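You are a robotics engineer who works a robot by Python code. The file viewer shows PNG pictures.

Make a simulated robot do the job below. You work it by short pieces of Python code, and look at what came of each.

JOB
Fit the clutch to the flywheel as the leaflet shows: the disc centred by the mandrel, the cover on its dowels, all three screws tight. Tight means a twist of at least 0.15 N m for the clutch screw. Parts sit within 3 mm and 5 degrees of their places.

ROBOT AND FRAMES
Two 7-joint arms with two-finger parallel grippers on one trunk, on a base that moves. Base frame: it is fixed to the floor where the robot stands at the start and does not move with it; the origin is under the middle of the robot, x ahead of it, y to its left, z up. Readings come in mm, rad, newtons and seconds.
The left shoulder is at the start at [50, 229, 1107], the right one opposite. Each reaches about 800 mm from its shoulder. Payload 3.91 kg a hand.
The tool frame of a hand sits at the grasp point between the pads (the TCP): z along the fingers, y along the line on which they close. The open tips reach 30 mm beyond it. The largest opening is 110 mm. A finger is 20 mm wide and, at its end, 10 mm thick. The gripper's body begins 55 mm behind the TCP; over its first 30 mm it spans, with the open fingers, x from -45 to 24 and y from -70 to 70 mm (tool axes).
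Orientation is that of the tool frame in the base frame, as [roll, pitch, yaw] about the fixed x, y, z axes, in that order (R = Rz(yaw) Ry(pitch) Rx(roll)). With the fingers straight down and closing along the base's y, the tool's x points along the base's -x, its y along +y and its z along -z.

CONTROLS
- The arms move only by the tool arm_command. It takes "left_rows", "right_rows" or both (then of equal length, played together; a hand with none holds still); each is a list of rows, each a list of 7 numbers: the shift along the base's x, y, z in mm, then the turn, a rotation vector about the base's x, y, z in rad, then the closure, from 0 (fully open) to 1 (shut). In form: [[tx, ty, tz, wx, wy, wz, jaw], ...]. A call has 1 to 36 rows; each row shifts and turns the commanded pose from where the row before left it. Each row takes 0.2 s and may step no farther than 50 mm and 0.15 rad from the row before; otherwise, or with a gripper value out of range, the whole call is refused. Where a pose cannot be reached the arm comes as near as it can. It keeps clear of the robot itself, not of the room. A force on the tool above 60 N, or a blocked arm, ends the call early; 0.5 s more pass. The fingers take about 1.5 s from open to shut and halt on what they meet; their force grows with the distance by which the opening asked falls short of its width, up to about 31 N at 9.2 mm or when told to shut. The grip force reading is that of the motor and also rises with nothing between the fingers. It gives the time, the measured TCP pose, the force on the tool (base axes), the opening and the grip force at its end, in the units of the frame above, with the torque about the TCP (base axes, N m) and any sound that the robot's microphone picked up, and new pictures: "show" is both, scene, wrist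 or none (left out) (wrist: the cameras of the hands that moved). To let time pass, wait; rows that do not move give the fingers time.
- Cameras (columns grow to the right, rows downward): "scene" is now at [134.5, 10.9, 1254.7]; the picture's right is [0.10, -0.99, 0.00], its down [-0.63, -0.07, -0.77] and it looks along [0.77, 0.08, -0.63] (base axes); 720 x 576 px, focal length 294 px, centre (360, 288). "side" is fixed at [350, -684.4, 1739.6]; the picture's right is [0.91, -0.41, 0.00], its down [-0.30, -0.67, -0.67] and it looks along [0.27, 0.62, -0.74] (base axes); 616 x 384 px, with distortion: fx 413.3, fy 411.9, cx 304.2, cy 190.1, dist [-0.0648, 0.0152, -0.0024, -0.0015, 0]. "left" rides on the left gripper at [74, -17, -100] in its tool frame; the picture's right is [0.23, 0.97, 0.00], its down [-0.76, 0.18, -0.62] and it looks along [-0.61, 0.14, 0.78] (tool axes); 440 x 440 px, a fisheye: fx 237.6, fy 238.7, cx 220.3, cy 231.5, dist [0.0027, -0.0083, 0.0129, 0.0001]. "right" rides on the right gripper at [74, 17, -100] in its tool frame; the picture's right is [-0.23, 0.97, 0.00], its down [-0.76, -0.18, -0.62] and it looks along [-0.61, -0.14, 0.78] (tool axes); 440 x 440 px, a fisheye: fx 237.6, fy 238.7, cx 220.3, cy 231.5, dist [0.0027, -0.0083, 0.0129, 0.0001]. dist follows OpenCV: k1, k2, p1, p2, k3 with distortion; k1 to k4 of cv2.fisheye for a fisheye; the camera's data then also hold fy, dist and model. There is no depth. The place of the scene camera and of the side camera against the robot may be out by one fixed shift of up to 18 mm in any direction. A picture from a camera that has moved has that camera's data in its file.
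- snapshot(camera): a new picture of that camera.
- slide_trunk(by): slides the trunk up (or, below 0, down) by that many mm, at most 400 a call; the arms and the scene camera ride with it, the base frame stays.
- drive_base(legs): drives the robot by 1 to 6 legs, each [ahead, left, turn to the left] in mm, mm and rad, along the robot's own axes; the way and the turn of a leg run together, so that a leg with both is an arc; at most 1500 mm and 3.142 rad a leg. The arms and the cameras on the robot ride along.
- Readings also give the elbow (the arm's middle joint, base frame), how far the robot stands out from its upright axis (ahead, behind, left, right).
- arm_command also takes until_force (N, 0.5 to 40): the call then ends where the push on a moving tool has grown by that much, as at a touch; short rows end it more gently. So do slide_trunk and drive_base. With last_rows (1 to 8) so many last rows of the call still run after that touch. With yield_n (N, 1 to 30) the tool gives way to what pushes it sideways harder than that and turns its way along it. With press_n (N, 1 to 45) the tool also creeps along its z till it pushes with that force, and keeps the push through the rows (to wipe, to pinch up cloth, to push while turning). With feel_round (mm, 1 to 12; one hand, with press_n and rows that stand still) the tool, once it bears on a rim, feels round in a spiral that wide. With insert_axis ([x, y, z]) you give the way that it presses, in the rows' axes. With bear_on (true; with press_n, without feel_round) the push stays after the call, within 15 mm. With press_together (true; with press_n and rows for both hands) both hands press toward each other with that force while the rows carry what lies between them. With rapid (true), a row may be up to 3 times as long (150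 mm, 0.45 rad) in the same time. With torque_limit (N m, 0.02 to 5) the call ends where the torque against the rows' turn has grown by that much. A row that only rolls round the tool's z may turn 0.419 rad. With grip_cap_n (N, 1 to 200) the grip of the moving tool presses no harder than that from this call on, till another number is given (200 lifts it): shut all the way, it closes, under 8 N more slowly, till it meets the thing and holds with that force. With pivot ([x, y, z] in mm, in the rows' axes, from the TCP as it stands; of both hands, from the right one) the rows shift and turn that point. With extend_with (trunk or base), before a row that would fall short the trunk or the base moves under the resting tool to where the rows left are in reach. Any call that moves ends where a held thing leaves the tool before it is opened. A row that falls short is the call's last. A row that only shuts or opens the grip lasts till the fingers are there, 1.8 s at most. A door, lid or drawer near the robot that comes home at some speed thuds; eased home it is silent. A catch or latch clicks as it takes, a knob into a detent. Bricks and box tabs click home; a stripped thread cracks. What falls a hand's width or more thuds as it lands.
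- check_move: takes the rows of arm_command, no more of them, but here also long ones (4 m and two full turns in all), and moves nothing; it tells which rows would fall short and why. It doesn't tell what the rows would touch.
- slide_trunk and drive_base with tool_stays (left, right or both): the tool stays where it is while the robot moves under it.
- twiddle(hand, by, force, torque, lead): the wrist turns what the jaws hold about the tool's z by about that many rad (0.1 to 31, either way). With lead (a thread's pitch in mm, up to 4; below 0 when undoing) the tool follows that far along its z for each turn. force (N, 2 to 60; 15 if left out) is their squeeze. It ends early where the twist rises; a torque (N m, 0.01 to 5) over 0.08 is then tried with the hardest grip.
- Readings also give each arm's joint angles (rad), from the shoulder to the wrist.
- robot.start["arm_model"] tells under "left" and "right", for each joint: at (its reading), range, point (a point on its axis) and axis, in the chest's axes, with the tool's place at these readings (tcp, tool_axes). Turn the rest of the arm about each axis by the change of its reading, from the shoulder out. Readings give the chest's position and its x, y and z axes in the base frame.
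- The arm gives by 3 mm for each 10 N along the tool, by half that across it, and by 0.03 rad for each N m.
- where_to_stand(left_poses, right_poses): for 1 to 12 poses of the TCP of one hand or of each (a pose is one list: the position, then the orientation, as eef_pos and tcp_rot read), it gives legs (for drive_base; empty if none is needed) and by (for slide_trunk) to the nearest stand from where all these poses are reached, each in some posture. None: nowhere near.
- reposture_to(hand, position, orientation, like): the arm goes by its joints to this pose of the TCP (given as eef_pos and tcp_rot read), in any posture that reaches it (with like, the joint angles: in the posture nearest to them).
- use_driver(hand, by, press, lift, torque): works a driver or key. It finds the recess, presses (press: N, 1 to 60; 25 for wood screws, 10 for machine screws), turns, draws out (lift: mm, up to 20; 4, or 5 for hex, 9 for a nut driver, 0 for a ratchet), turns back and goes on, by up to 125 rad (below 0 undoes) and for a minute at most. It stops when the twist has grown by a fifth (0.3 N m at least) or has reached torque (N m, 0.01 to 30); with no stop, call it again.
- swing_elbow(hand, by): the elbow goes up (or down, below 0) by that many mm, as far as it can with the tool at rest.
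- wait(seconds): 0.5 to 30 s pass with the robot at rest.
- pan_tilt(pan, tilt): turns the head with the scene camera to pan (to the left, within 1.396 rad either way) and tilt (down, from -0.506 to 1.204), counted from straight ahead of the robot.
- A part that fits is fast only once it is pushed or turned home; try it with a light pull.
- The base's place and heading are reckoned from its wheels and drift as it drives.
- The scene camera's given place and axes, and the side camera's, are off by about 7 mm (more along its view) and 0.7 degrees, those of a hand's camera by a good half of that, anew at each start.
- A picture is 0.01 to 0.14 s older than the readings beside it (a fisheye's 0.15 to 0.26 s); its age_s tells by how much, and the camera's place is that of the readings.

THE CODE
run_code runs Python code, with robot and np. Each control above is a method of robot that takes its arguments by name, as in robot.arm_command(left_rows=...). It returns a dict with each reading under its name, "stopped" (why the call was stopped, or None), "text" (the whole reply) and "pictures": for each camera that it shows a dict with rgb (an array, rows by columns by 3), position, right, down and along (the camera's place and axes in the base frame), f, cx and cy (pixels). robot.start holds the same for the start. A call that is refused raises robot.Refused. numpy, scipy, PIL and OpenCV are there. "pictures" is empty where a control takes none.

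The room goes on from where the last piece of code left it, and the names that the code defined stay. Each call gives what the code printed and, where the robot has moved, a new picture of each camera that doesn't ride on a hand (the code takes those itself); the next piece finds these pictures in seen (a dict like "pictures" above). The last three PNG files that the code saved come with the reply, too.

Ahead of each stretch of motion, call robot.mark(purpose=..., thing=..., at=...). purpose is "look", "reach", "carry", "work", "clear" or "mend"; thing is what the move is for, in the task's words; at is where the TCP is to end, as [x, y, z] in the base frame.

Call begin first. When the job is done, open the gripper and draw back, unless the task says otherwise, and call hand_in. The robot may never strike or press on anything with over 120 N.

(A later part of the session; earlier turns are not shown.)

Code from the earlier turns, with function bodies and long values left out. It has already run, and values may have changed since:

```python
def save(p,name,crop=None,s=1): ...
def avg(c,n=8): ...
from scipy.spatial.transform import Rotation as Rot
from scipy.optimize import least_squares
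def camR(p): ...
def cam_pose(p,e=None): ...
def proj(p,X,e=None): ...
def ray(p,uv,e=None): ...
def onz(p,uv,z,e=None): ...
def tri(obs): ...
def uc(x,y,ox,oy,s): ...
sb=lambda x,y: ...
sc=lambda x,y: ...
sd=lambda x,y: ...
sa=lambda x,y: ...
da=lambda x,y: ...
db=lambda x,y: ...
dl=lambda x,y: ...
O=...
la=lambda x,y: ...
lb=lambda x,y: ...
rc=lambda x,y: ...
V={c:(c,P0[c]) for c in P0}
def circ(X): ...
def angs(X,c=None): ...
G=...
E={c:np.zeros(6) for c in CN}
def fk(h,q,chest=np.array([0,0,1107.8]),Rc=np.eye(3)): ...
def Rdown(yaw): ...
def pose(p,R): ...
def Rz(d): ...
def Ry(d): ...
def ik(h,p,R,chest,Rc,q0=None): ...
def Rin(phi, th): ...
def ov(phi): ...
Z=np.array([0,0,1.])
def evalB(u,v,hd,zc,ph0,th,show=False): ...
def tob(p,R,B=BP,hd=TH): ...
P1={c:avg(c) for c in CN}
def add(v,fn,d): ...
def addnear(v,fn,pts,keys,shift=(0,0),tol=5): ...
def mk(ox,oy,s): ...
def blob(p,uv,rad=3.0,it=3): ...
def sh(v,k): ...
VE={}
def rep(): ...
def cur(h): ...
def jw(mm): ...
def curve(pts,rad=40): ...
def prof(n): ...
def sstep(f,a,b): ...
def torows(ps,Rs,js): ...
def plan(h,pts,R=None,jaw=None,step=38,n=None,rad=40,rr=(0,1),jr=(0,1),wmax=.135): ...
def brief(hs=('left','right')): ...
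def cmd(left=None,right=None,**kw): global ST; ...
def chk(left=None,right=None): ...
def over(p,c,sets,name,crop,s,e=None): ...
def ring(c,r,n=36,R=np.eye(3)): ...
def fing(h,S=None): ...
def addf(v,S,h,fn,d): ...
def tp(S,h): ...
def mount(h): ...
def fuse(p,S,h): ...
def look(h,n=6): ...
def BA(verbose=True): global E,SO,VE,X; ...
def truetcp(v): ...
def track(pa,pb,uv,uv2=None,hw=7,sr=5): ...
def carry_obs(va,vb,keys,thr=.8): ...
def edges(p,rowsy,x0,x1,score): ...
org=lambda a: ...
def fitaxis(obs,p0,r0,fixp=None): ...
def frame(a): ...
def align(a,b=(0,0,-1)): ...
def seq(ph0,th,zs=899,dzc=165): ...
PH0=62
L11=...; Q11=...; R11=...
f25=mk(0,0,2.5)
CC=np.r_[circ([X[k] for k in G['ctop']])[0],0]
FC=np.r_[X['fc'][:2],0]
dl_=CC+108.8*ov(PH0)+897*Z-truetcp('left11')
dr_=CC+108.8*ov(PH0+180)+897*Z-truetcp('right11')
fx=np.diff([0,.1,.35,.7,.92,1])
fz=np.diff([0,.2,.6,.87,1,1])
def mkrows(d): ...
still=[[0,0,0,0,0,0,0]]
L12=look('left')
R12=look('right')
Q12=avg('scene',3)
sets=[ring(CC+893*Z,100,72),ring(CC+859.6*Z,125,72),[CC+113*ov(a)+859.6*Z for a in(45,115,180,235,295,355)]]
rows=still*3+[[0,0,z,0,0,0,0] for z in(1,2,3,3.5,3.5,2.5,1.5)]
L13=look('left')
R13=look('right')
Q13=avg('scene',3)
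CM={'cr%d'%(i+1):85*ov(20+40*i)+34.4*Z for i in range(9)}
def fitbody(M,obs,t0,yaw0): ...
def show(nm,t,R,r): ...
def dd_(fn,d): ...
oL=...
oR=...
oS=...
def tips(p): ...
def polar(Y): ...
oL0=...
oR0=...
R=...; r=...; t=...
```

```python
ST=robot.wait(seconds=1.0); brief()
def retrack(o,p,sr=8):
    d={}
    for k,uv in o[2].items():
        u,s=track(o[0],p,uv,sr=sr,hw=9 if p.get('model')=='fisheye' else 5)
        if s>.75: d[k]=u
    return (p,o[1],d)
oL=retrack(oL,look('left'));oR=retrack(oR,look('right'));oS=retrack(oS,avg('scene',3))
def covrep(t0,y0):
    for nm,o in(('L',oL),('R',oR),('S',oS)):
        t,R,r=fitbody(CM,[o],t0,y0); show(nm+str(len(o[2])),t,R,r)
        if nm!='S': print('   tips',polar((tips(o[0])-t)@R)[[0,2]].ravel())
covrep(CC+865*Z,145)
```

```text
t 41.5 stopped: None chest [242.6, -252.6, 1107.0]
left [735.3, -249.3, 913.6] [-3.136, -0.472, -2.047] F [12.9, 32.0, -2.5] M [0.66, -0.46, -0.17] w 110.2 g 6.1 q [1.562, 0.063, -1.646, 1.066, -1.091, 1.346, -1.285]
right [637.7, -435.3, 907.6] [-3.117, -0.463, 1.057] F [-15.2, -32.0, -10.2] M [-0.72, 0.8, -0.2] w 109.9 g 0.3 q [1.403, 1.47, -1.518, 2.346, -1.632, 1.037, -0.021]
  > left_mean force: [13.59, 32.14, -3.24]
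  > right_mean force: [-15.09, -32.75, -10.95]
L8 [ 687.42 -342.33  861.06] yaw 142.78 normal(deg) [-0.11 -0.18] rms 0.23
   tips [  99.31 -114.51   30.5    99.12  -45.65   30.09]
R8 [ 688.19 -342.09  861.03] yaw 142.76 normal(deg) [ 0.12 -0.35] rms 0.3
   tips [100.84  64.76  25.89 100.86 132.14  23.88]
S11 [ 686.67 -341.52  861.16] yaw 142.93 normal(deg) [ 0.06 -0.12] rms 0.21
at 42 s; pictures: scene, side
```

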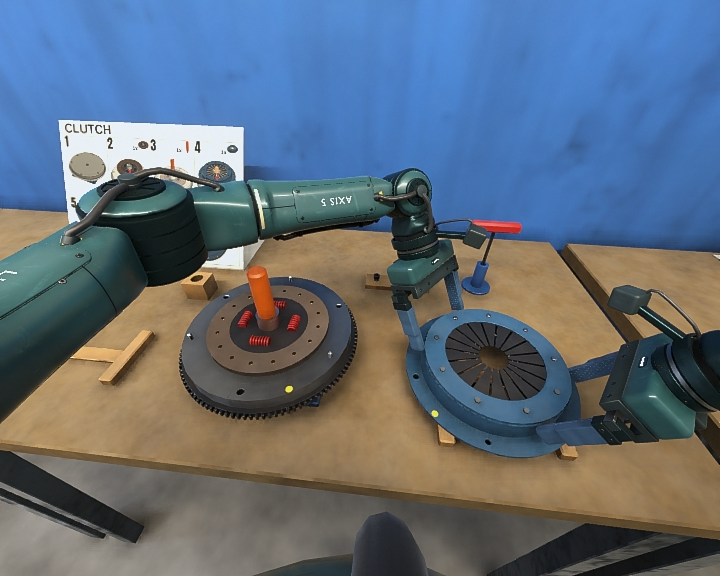

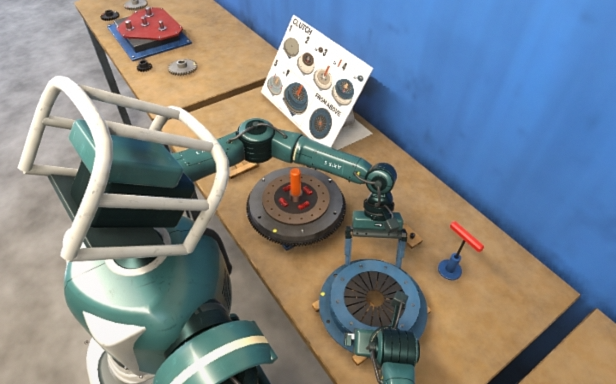

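```python
Q14=oS[0]
def viewfix(p,ref,pts):
    # small pose correction of a scene picture from still things, tracked from a reference view
    pr=V[ref][1]; er=E['scene']+VE[ref]; Y=[];U=[]
    for uv,z in pts:
        y=onz(pr,uv,z,er)[0]; u,s=track(pr,p,uv,proj(p,y,E['scene'])[0],hw=6,sr=4)
        if s>.85: Y.append(y);U.append(u)
    sv=np.array([1,1,1,.002,.002,.002])
    s=least_squares(lambda x:np.r_[((proj(p,Y,E['scene']+x*sv)-np.array(U))/.15).ravel(),x],np.zeros(6),loss='soft_l1')
    return E['scene']+s.x*sv,len(Y)
SP=[((290,389),905.4),((241.5,391),905.4),((339,305),905.4),((446,441),856),((569,452),856),((476,288),846),((483,263),901),((377,277),860),((243,267),842),((205,292),865),((316,403),850),((563,250),842)]
o11=(P1['scene'],None,{k:O[k]['scene1'] for k in CM if k in O and 'scene1' in O[k]})
for nm,p,o in(('Q11',Q11,o11),('Q12',Q12,o11),('Q13',Q13,oS),('Q14',Q14,oS)):
    e,n=viewfix(p,'scene1',SP); oo=retrack(o,p); show(nm+' %d %d'%(n,len(oo[2])),*fitbody(CM,[(p,e,oo[2])],CC+860*Z,145))
save(Q11,'a.png',(400,390,600,475),6); save(Q14,'b.png',(400,390,600,475),6)
save(R11,'c.png',(90,0,310,170),6)
```

```text
Q11 9 9 [ 683.09 -343.92  860.35] yaw 145.13 normal(deg) [0.29 0.22] rms 0.2
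Q12 9 9 [ 683.16 -344.12  859.94] yaw 145.14 normal(deg) [0.5  0.19] rms 0.31
Q13 9 10 [ 687.67 -341.71  860.01] yaw 143.02 normal(deg) [-0.33 -0.01] rms 0.21
Q14 9 11 [ 686.97 -341.11  860.9 ] yaw 143.0 normal(deg) [-0.05 -0.14] rms 0.22
at 42 s; pictures: a.png, b.png, c.png
```

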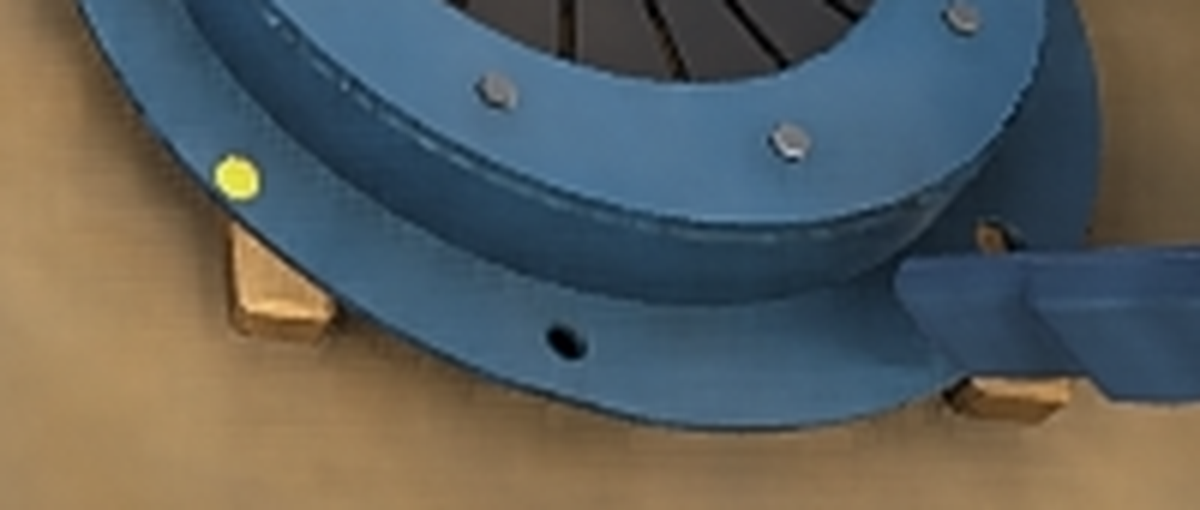

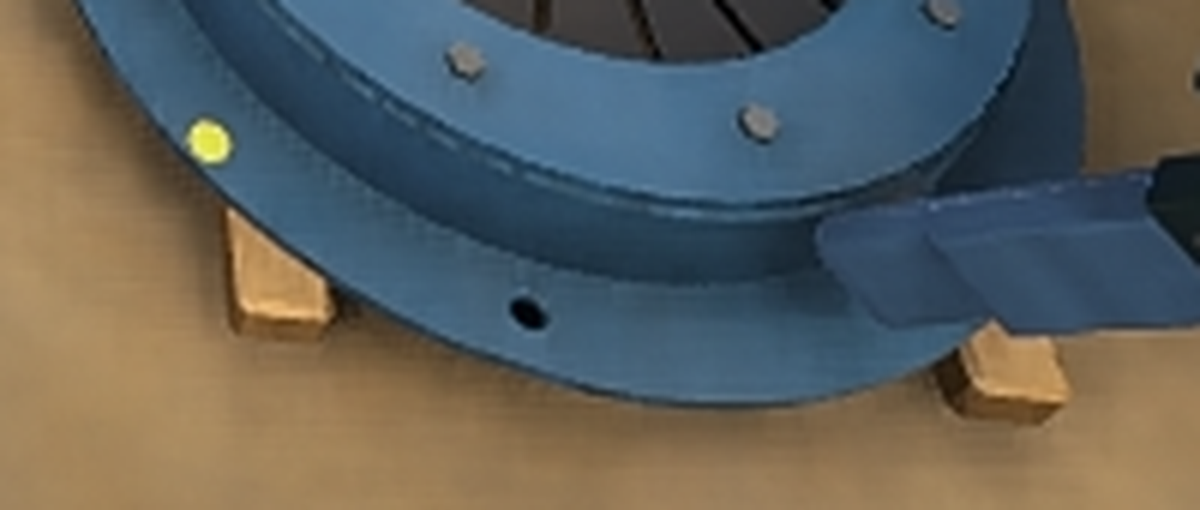

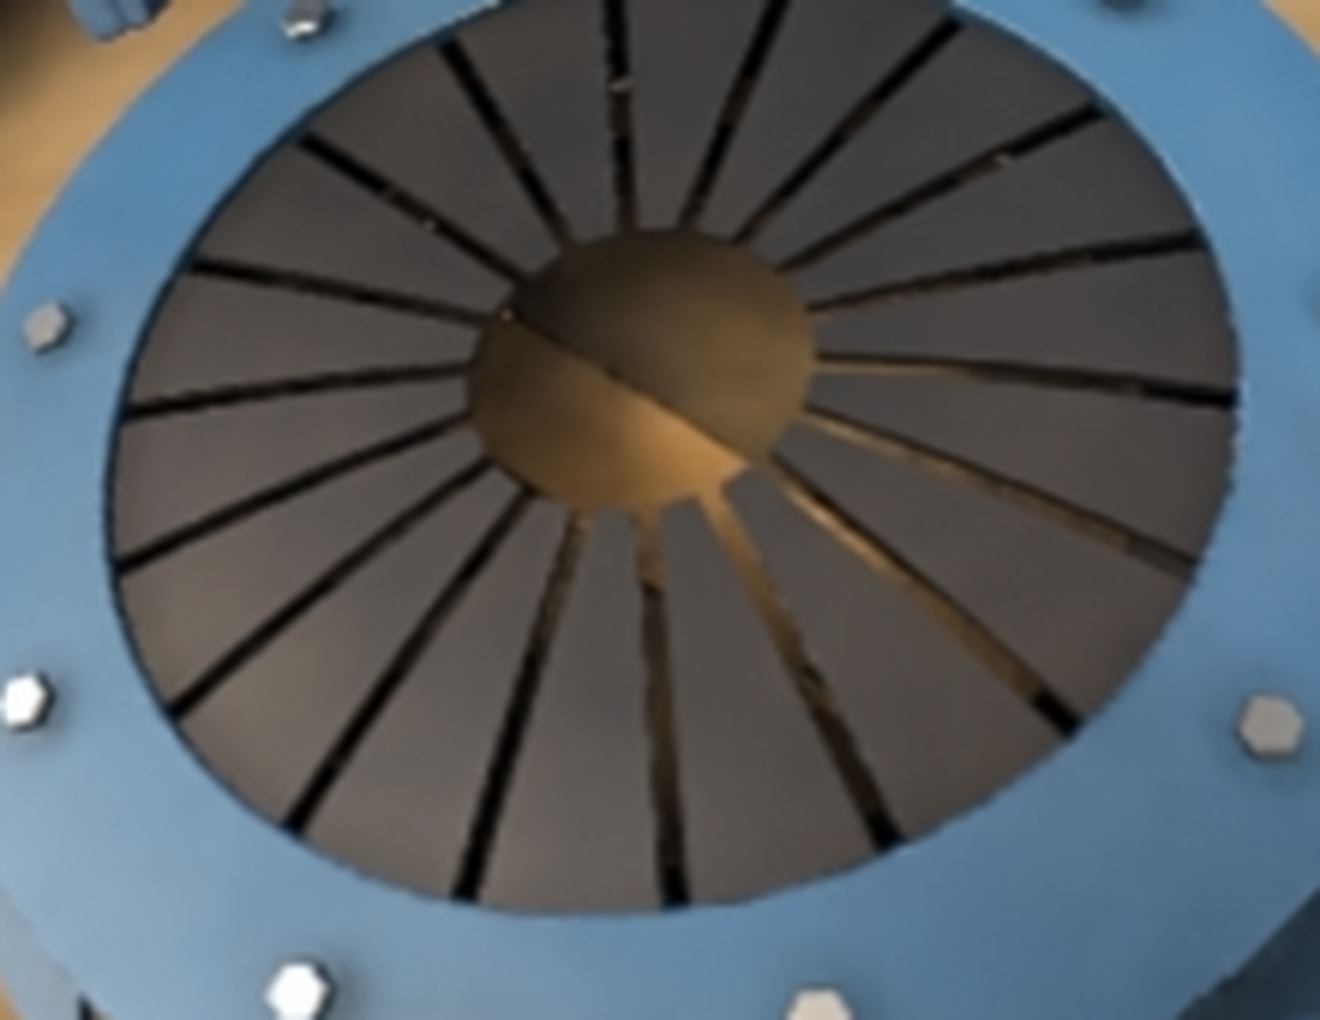

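```python
fn=mk(90,0,6)
outer=[(1232,401),(1200,240),(1103,110),(957,22),(443,42),(303,140),(187,265),(120,413),(118,570),(174,714),(293,829),(464,898),(677,904),(890,849),(1074,733),(1196,568)]
inner=[(818,364),(808,313),(778,272),(737,243),(571,243),(527,279),(490,322),(468,368),(470,416),(492,460),(531,492),(584,511),(647,511),(710,492),(767,457),(803,413)]
e=E['right']+VE['right11']
for nm,pts in(('outer',outer),('inner',inner)):
    for z in range(880,900,2):
        Y=onz(R11,[fn(*q) for q in pts],z,e)-CC; a=polar(Y); d=(a[:,1]-5+10)%20-10
        print(nm,z,'r',a[:,0].mean().round(1),a[:,0].std().round(2),'ang',d.mean().round(2),d.std().round(2))
save(L11,'a.png',(70,90,230,230),8); save(R11,'b.png',(120,140,340,250),6)
```

```text
outer 880 r 73.0 3.94 ang 1.26 6.99
outer 882 r 72.1 3.06 ang 0.06 7.69
outer 884 r 71.3 2.18 ang 0.11 8.32
outer 886 r 70.6 1.34 ang -1.09 8.91
outer 888 r 69.8 0.67 ang -2.29 9.34
outer 890 r 69.0 0.85 ang -3.49 8.83
outer 892 r 68.3 1.61 ang -0.93 8.77
outer 894 r 67.5 2.46 ang -0.86 8.04
outer 896 r 66.8 3.33 ang -0.8 7.3
outer 898 r 66.1 4.2 ang -0.72 6.59
inner 880 r 22.1 3.9 ang 0.82 4.52
inner 882 r 21.8 3.0 ang 0.95 3.66
inner 884 r 21.6 2.11 ang 1.08 4.32
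inner 886 r 21.3 1.24 ang 1.23 6.06
inner 888 r 21.2 0.49 ang 0.15 8.34
inner 890 r 21.0 0.75 ang -0.9 8.76
inner 892 r 20.9 1.57 ang -0.69 6.83
inner 894 r 20.9 2.43 ang -0.44 5.19
inner 896 r 20.9 3.29 ang -0.14 4.78
inner 898 r 21.0 4.14 ang 0.2 5.91
at 42 s; pictures: a.png, b.png
```

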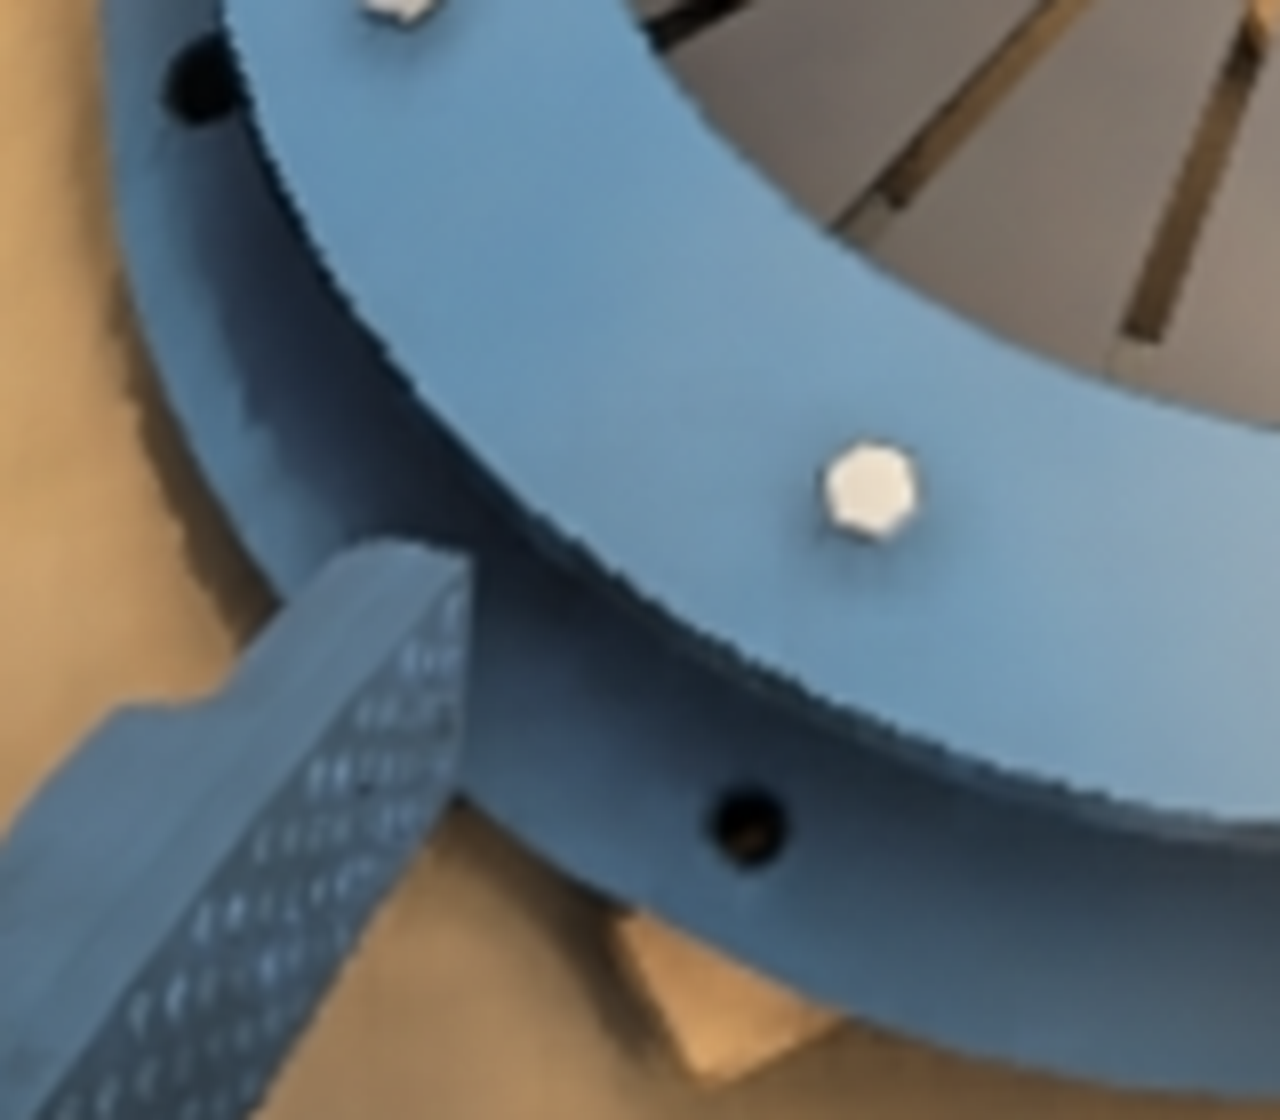

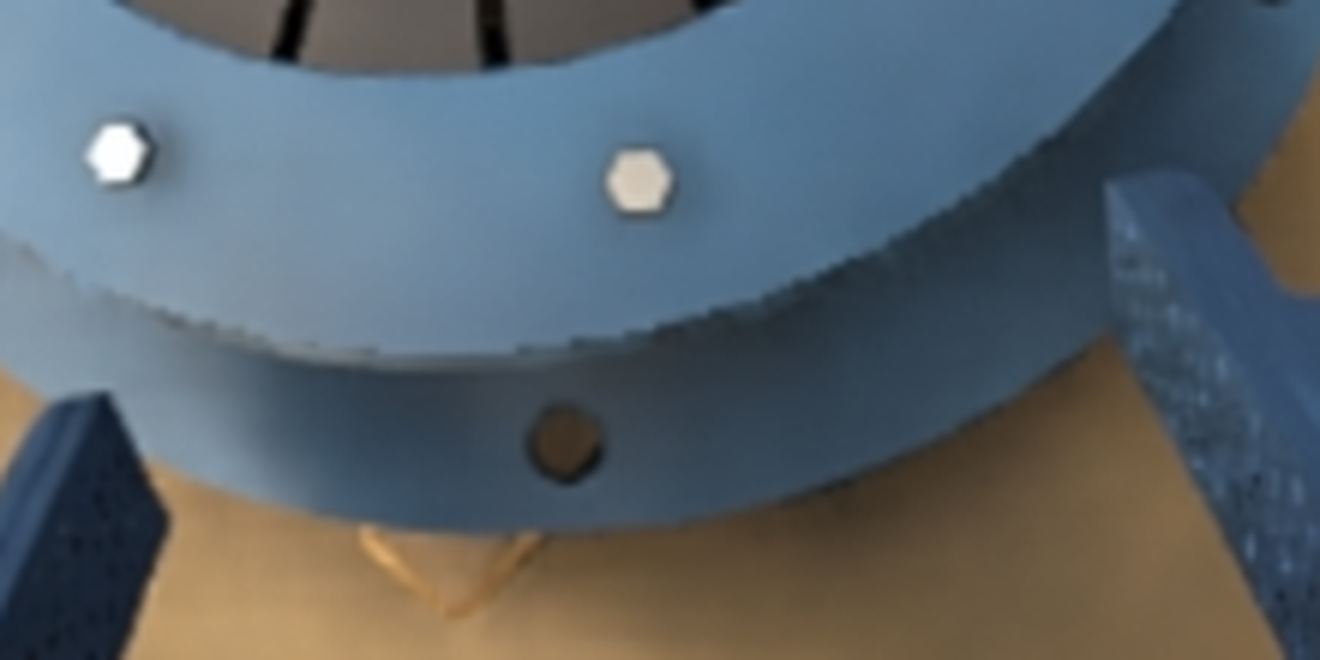

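```python
CC=np.array([687.6,-342.0,0]); ZF=860.0; PH0=61; AL=20; WA=52
def RA(h,ph,al):
    o=ov(ph+(0 if h=='left' else 180)); z=-o*np.sin(np.radians(al))-Z*np.cos(np.radians(al)); x=ov(ph-90); return np.array([x,np.cross(z,x),z]).T
def poseA(h,c,ph,al,r,zc,w=WA):
    R=RA(h,ph,al); s=-1 if h=='left' else 1
    return c+r*ov(ph+(0 if h=='left' else 180))+zc*Z-R@[0,s*w/2,30],R
def fpts(p,R,w): return np.array([[x,s*(w/2+y),z] for s in(-1,1) for x in(-10,0,10) for y in(0,10) for z in(30,20,10,0)])@R.T+p
def clear_cov(Y,c,zf):
    a=polar(Y-c-zf*Z); r,z=a[:,0],a[:,2]
    def box(r0,r1,z1): return np.hypot(np.maximum(0,np.maximum(r0-r,r-r1)),np.maximum(0,z-z1))
    return np.minimum(np.minimum(box(69,101,33),box(0,69,29)),box(0,125,0)).min()
n=19; fs=np.linspace(0,1,n+1); RW={}
for h,o in(('left',ov(PH0)),('right',ov(PH0+180))):
    # start: the unloaded pose after easing off
    pa=cur(h)[0]+6*o+(2 if h=='left' else 5)*Z; Ra=Rin(62+(0 if h=='left' else 180),30)
    pb,Rb=poseA(h,CC,PH0,AL,108,ZF+23); rv=Rot.from_matrix(Rb@Ra.T).as_rotvec()
    fr=prof(n); cv,_=curve([pa,np.r_[pa[:2],945],np.r_[pb[:2],945],pb],30)
    ps=[cv(f) for f in fs]; Rs=[Rot.from_rotvec(rv*f).as_matrix()@Ra for f in fr]; ws=110+(WA-110)*np.clip((fs-.2)/.6,0,1)
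    print(h,pb,[round(clear_cov(fpts(p,R,w),CC,ZF),1) for p,R,w in zip(ps,Rs,ws)])
    RW[h]=torows(ps,Rs,[jw(w) for w in ws]); RW[h].insert(0,[*map(float,14*o),0,0,0,0])
    ps=[pb];Rs=[Rb]
    for f,z in[(0,15),(0,75),(.15,145),(.35,190),(.6,190),(.8,190),(1,190),(1,120),(1,62)]:
        p,R=poseA(h,CC+(FC-CC)*f,PH0+77.5*f,AL-2,94,ZF+z); ps.append(p);Rs.append(R)
    RW[h]+=torows(ps,Rs,[jw(WA)]*len(ps))
t=chk(**RW)
```

```text
left [ 733.09 -259.94  920.08] [np.float64(1.8), np.float64(4.8), np.float64(7.8), np.float64(10.2), np.float64(12.6), np.float64(15.4), np.float64(20.0), np.float64(22.3), np.float64(23.6), np.float64(23.7), np.float64(22.3), np.float64(19.8), np.float64(16.6), np.float64(13.0), np.float64(9.7), np.float64(6.7), np.float64(6.0), np.float64(6.8), np.float64(6.9), np.float64(7.0)]
right [ 642.11 -424.06  920.08] [np.float64(2.7), np.float64(3.4), np.float64(7.0), np.float64(8.4), np.float64(11.4), np.float64(13.6), np.float64(18.3), np.float64(23.0), np.float64(24.6), np.float64(24.9), np.float64(23.6), np.float64(21.1), np.float64(17.9), np.float64(14.1), np.float64(10.5), np.float64(7.2), np.float64(6.0), np.float64(6.7), np.float64(6.9), np.float64(7.0)]
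check: every row is in reach
at 42 s; pictures: scene, side
```

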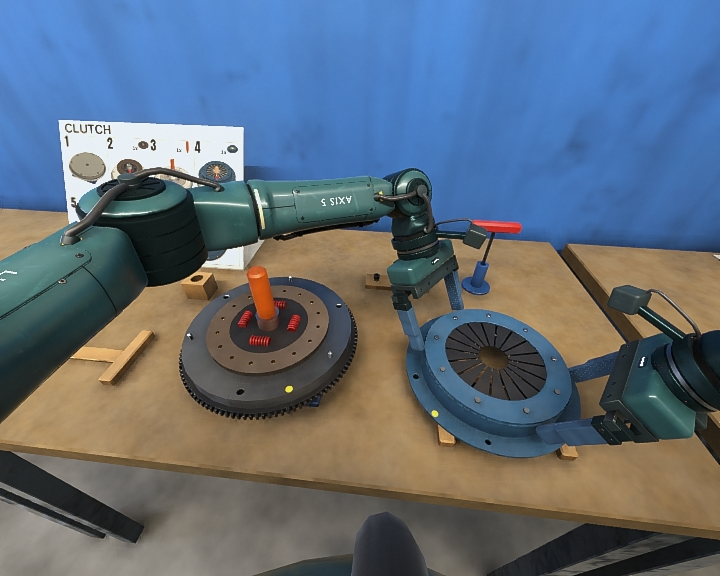

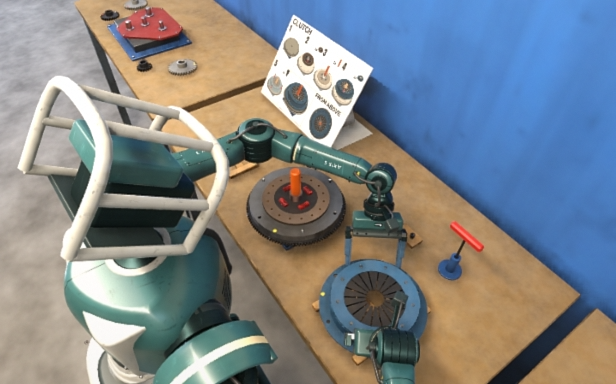

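```python
o=ov(62)
robot.mark(purpose='mend',thing='clutch cover',at=[642,-424,920])
cmd(left=[[*map(float,a*o+b*Z),0,0,0,0] for a,b in((2,-2),(4,-1),(6,0),(6,1))],right=[[*map(float,-a*o+b*Z),0,0,0,0] for a,b in((2,-4),(4,-1),(6,0),(6,1))])
ok=max(np.linalg.norm(ST[h+'_force']) for h in('left','right'))<3
oS=retrack(oS,avg('scene',3)); e,_=viewfix(oS[0],'scene1',SP); t,R,r=fitbody(CM,[(oS[0],e,oS[2])],CC+860*Z,143); show('S',t,R,r)
CC=np.r_[t[:2]+[.5,0],0]
RW={}
for h in('left','right'):
    pa,Ra=cur(h); pb,Rb=poseA(h,CC,PH0,AL,108,ZF+23); rv=Rot.from_matrix(Rb@Ra.T).as_rotvec()
    n=16; fs=np.linspace(0,1,n+1); fr=prof(n); cv,_=curve([pa,np.r_[pa[:2],945],np.r_[pb[:2],945],pb],30)
    ps=[cv(f) for f in fs]; Rs=[Rot.from_rotvec(rv*f).as_matrix()@Ra for f in fr]; ws=110+(WA-110)*np.clip((fs-.15)/.6,0,1)
    cl=min(clear_cov(fpts(p,R,w),CC,ZF) for p,R,w in zip(ps,Rs,ws)); RW[h]=torows(ps,Rs,[jw(w) for w in ws]); print(h,cl,np.linalg.norm(np.array(RW[h])[:,3:6],axis=1).max()); ok&=cl>1.5
if ok and 'every row' in chk(**RW):
    cmd(**RW)
L15=look('left');R15=look('right');Q15=avg('scene',3)
save(L15,'a.png',(0,0,440,330),2.5);save(R15,'b.png',(0,0,440,330),2.5);save(Q15,'c.png',(370,250,650,480),4.5)
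```

```text
t 42.8 stopped: None chest [241.4, -252.3, 1108.0]
left [737.0, -248.3, 912.6] [-3.139, -0.513, -2.053] F [2.2, 3.5, -1.1] M [0.08, -0.06, 0.06] w 108.5 g 1.2 q [1.546, 0.065, -1.63, 1.045, -1.066, 1.353, -1.316]
right [634.3, -437.9, 911.6] [3.141, -0.521, 1.084] F [-0.3, -0.6, 0.7] M [0.01, 0.02, 0.01] w 109.8 g 0.1 q [1.388, 1.524, -1.515, 2.37, -1.632, 0.965, -0.073]
  > left joints allow a turn about the tool's z of: [1.745, -4.712]
  > right joints allow a turn about the tool's z of: [2.967, -2.793]
S [ 686.83 -340.83  861.01] yaw 142.89 normal(deg) [0.07 0.24] rms 0.19
left 0.0 0.11851801525628194
right 1.1699177079765803 0.12156300314106512
at 43 s; pictures: scene, side, a.png, b.png, c.png
```

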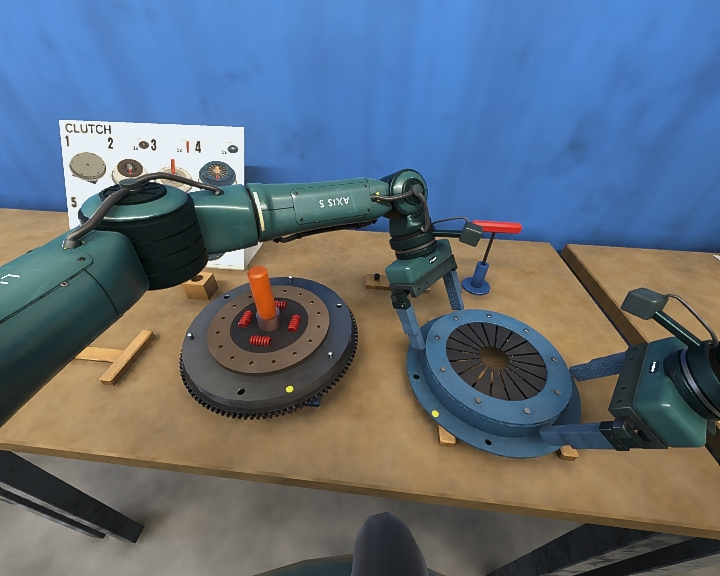

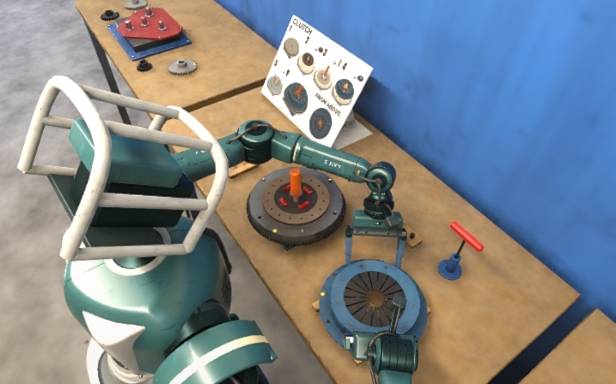

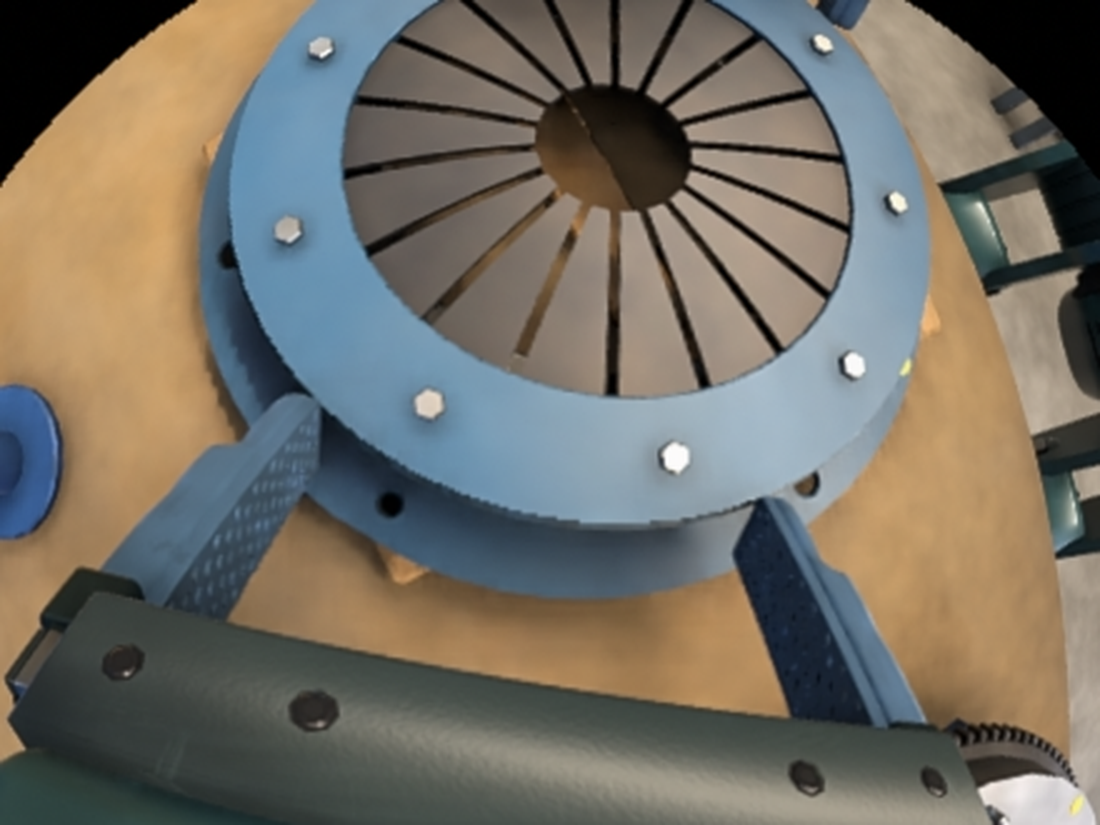

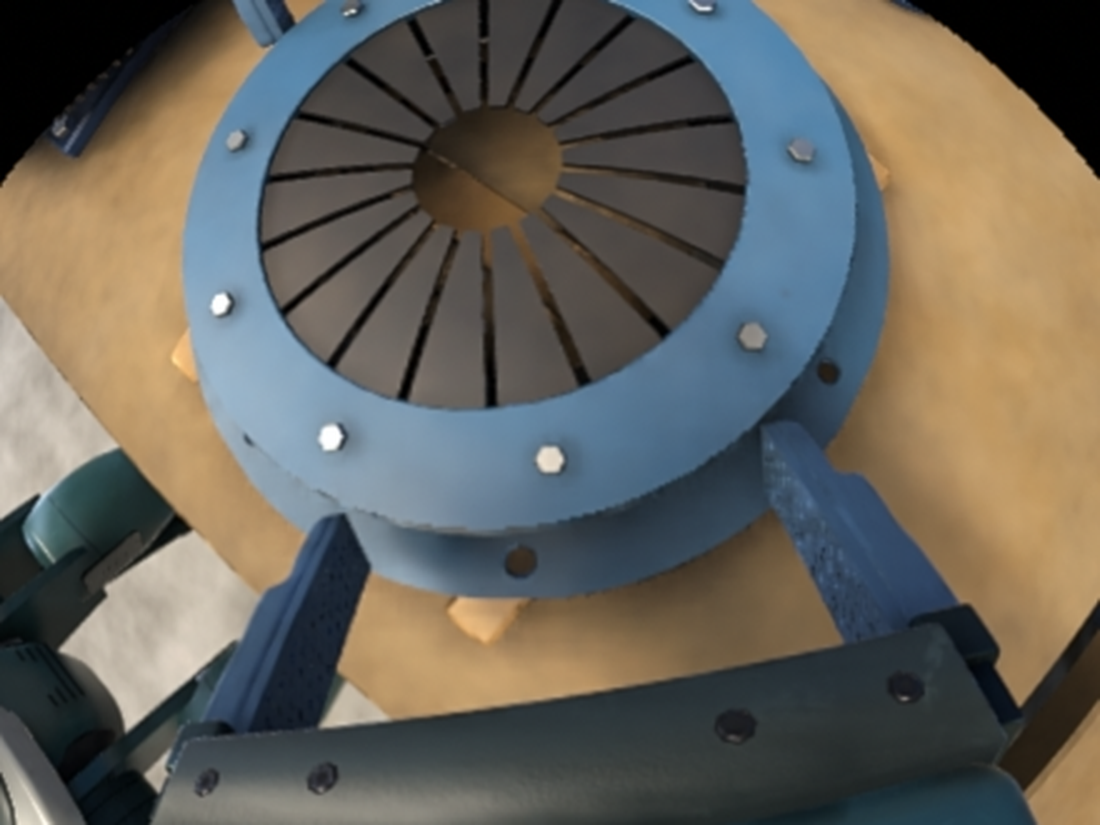

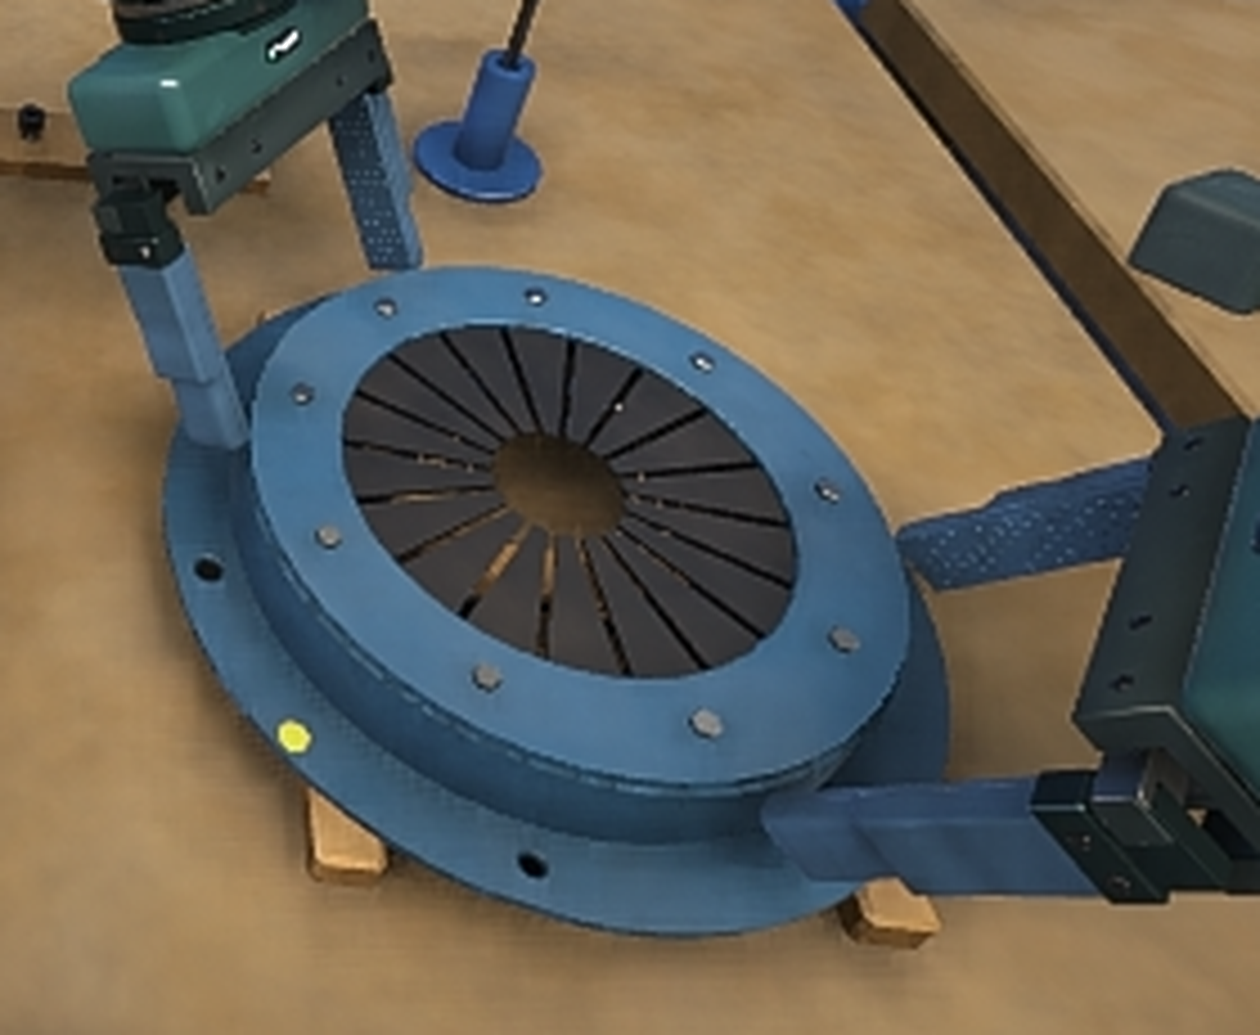

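```python
AL=23;WA=48; CC=np.array([687.5,-341.5,0])
def poseA(h,c,ph,al,r,zc,w=None):
    w=WA if w is None else w; R=RA(h,ph,al); s=-1 if h=='left' else 1
    return c+r*ov(ph+(0 if h=='left' else 180))+zc*Z-R@[0,s*w/2,30],R
RW={};RX={};ok=True
for h,o in(('left',ov(62)),('right',ov(242))):
    p0,Ra=cur(h); pa=p0+6*o+2*Z; pb,Rb=poseA(h,CC,PH0,AL,106.5,ZF+22); rv=Rot.from_matrix(Rb@Ra.T).as_rotvec()
    n=15; fs=np.linspace(0,1,n+1); fr=prof(n); cv,_=curve([pa,np.r_[pa[:2],943],np.r_[pb[:2],943],pb],30)
    ps=[cv(f) for f in fs]; Rs=[Rot.from_rotvec(rv*f).as_matrix()@Ra for f in fr]; ws=110+(WA-110)*np.clip((fs-.1)/.6,0,1)
    cl=min(clear_cov(fpts(p,R,w),CC,ZF) for p,R,w in zip(ps,Rs,ws)); RW[h]=[[*map(float,pa-p0+(2*o if h=='left' else 0)),0,0,0,0]]+torows(ps,Rs,[jw(w) for w in ws]); print(h,cl,np.linalg.norm(np.array(RW[h])[:,3:6],axis=1).max()); ok&=cl>1.5
    ps=[pb];Rs=[Rb]
    for f,z in[(0,15),(0,75),(.15,150),(.35,197),(.6,197),(.8,197),(1,197),(1,120),(1,62)]:
        p,R=poseA(h,CC+(FC-CC)*f,PH0+77.5*f,AL,75,ZF+z); ps.append(p);Rs.append(R)
    RX[h]=RW[h]+torows(ps,Rs,[jw(WA)]*len(ps))
if ok and 'every row' in chk(**RX):
    cmd(**RW)
    L15=look('left');R15=look('right');Q15=avg('scene',3)
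    save(L15,'a.png',(0,0,440,330),2.5);save(R15,'b.png',(0,0,440,330),2.5);save(Q15,'c.png',(370,250,650,480),4.5)
```

```text
left 2.407247764722103 0.12607964785490425
right 4.783136421904561 0.12927071555011993
check: every row is in reach
t 46.5 stopped: None chest [241.2, -252.6, 1107.8]
left [733.5, -257.1, 917.3] [2.734, -0.008, -0.503] F [-0.3, -0.4, -0.7] M [-0.02, -0.02, -0.01] w 47.9 g 0.0 q [1.702, 0.005, -1.855, 1.072, -0.92, 1.262, 0.246]
right [640.3, -426.1, 917.0] [-2.743, -0.001, -0.51] F [0.1, -0.3, -0.7] M [-0.02, 0.01, 0.0] w 48.0 g 0.1 q [1.442, 1.391, -1.492, 2.339, -1.646, 1.155, 1.635]
  > left joints allow a turn about the tool's z of: [3.316, -3.142]
  > right joints allow a turn about the tool's z of: [1.222, -4.538]
at 46 s; pictures: scene, side, a.png, b.png, c.png
```

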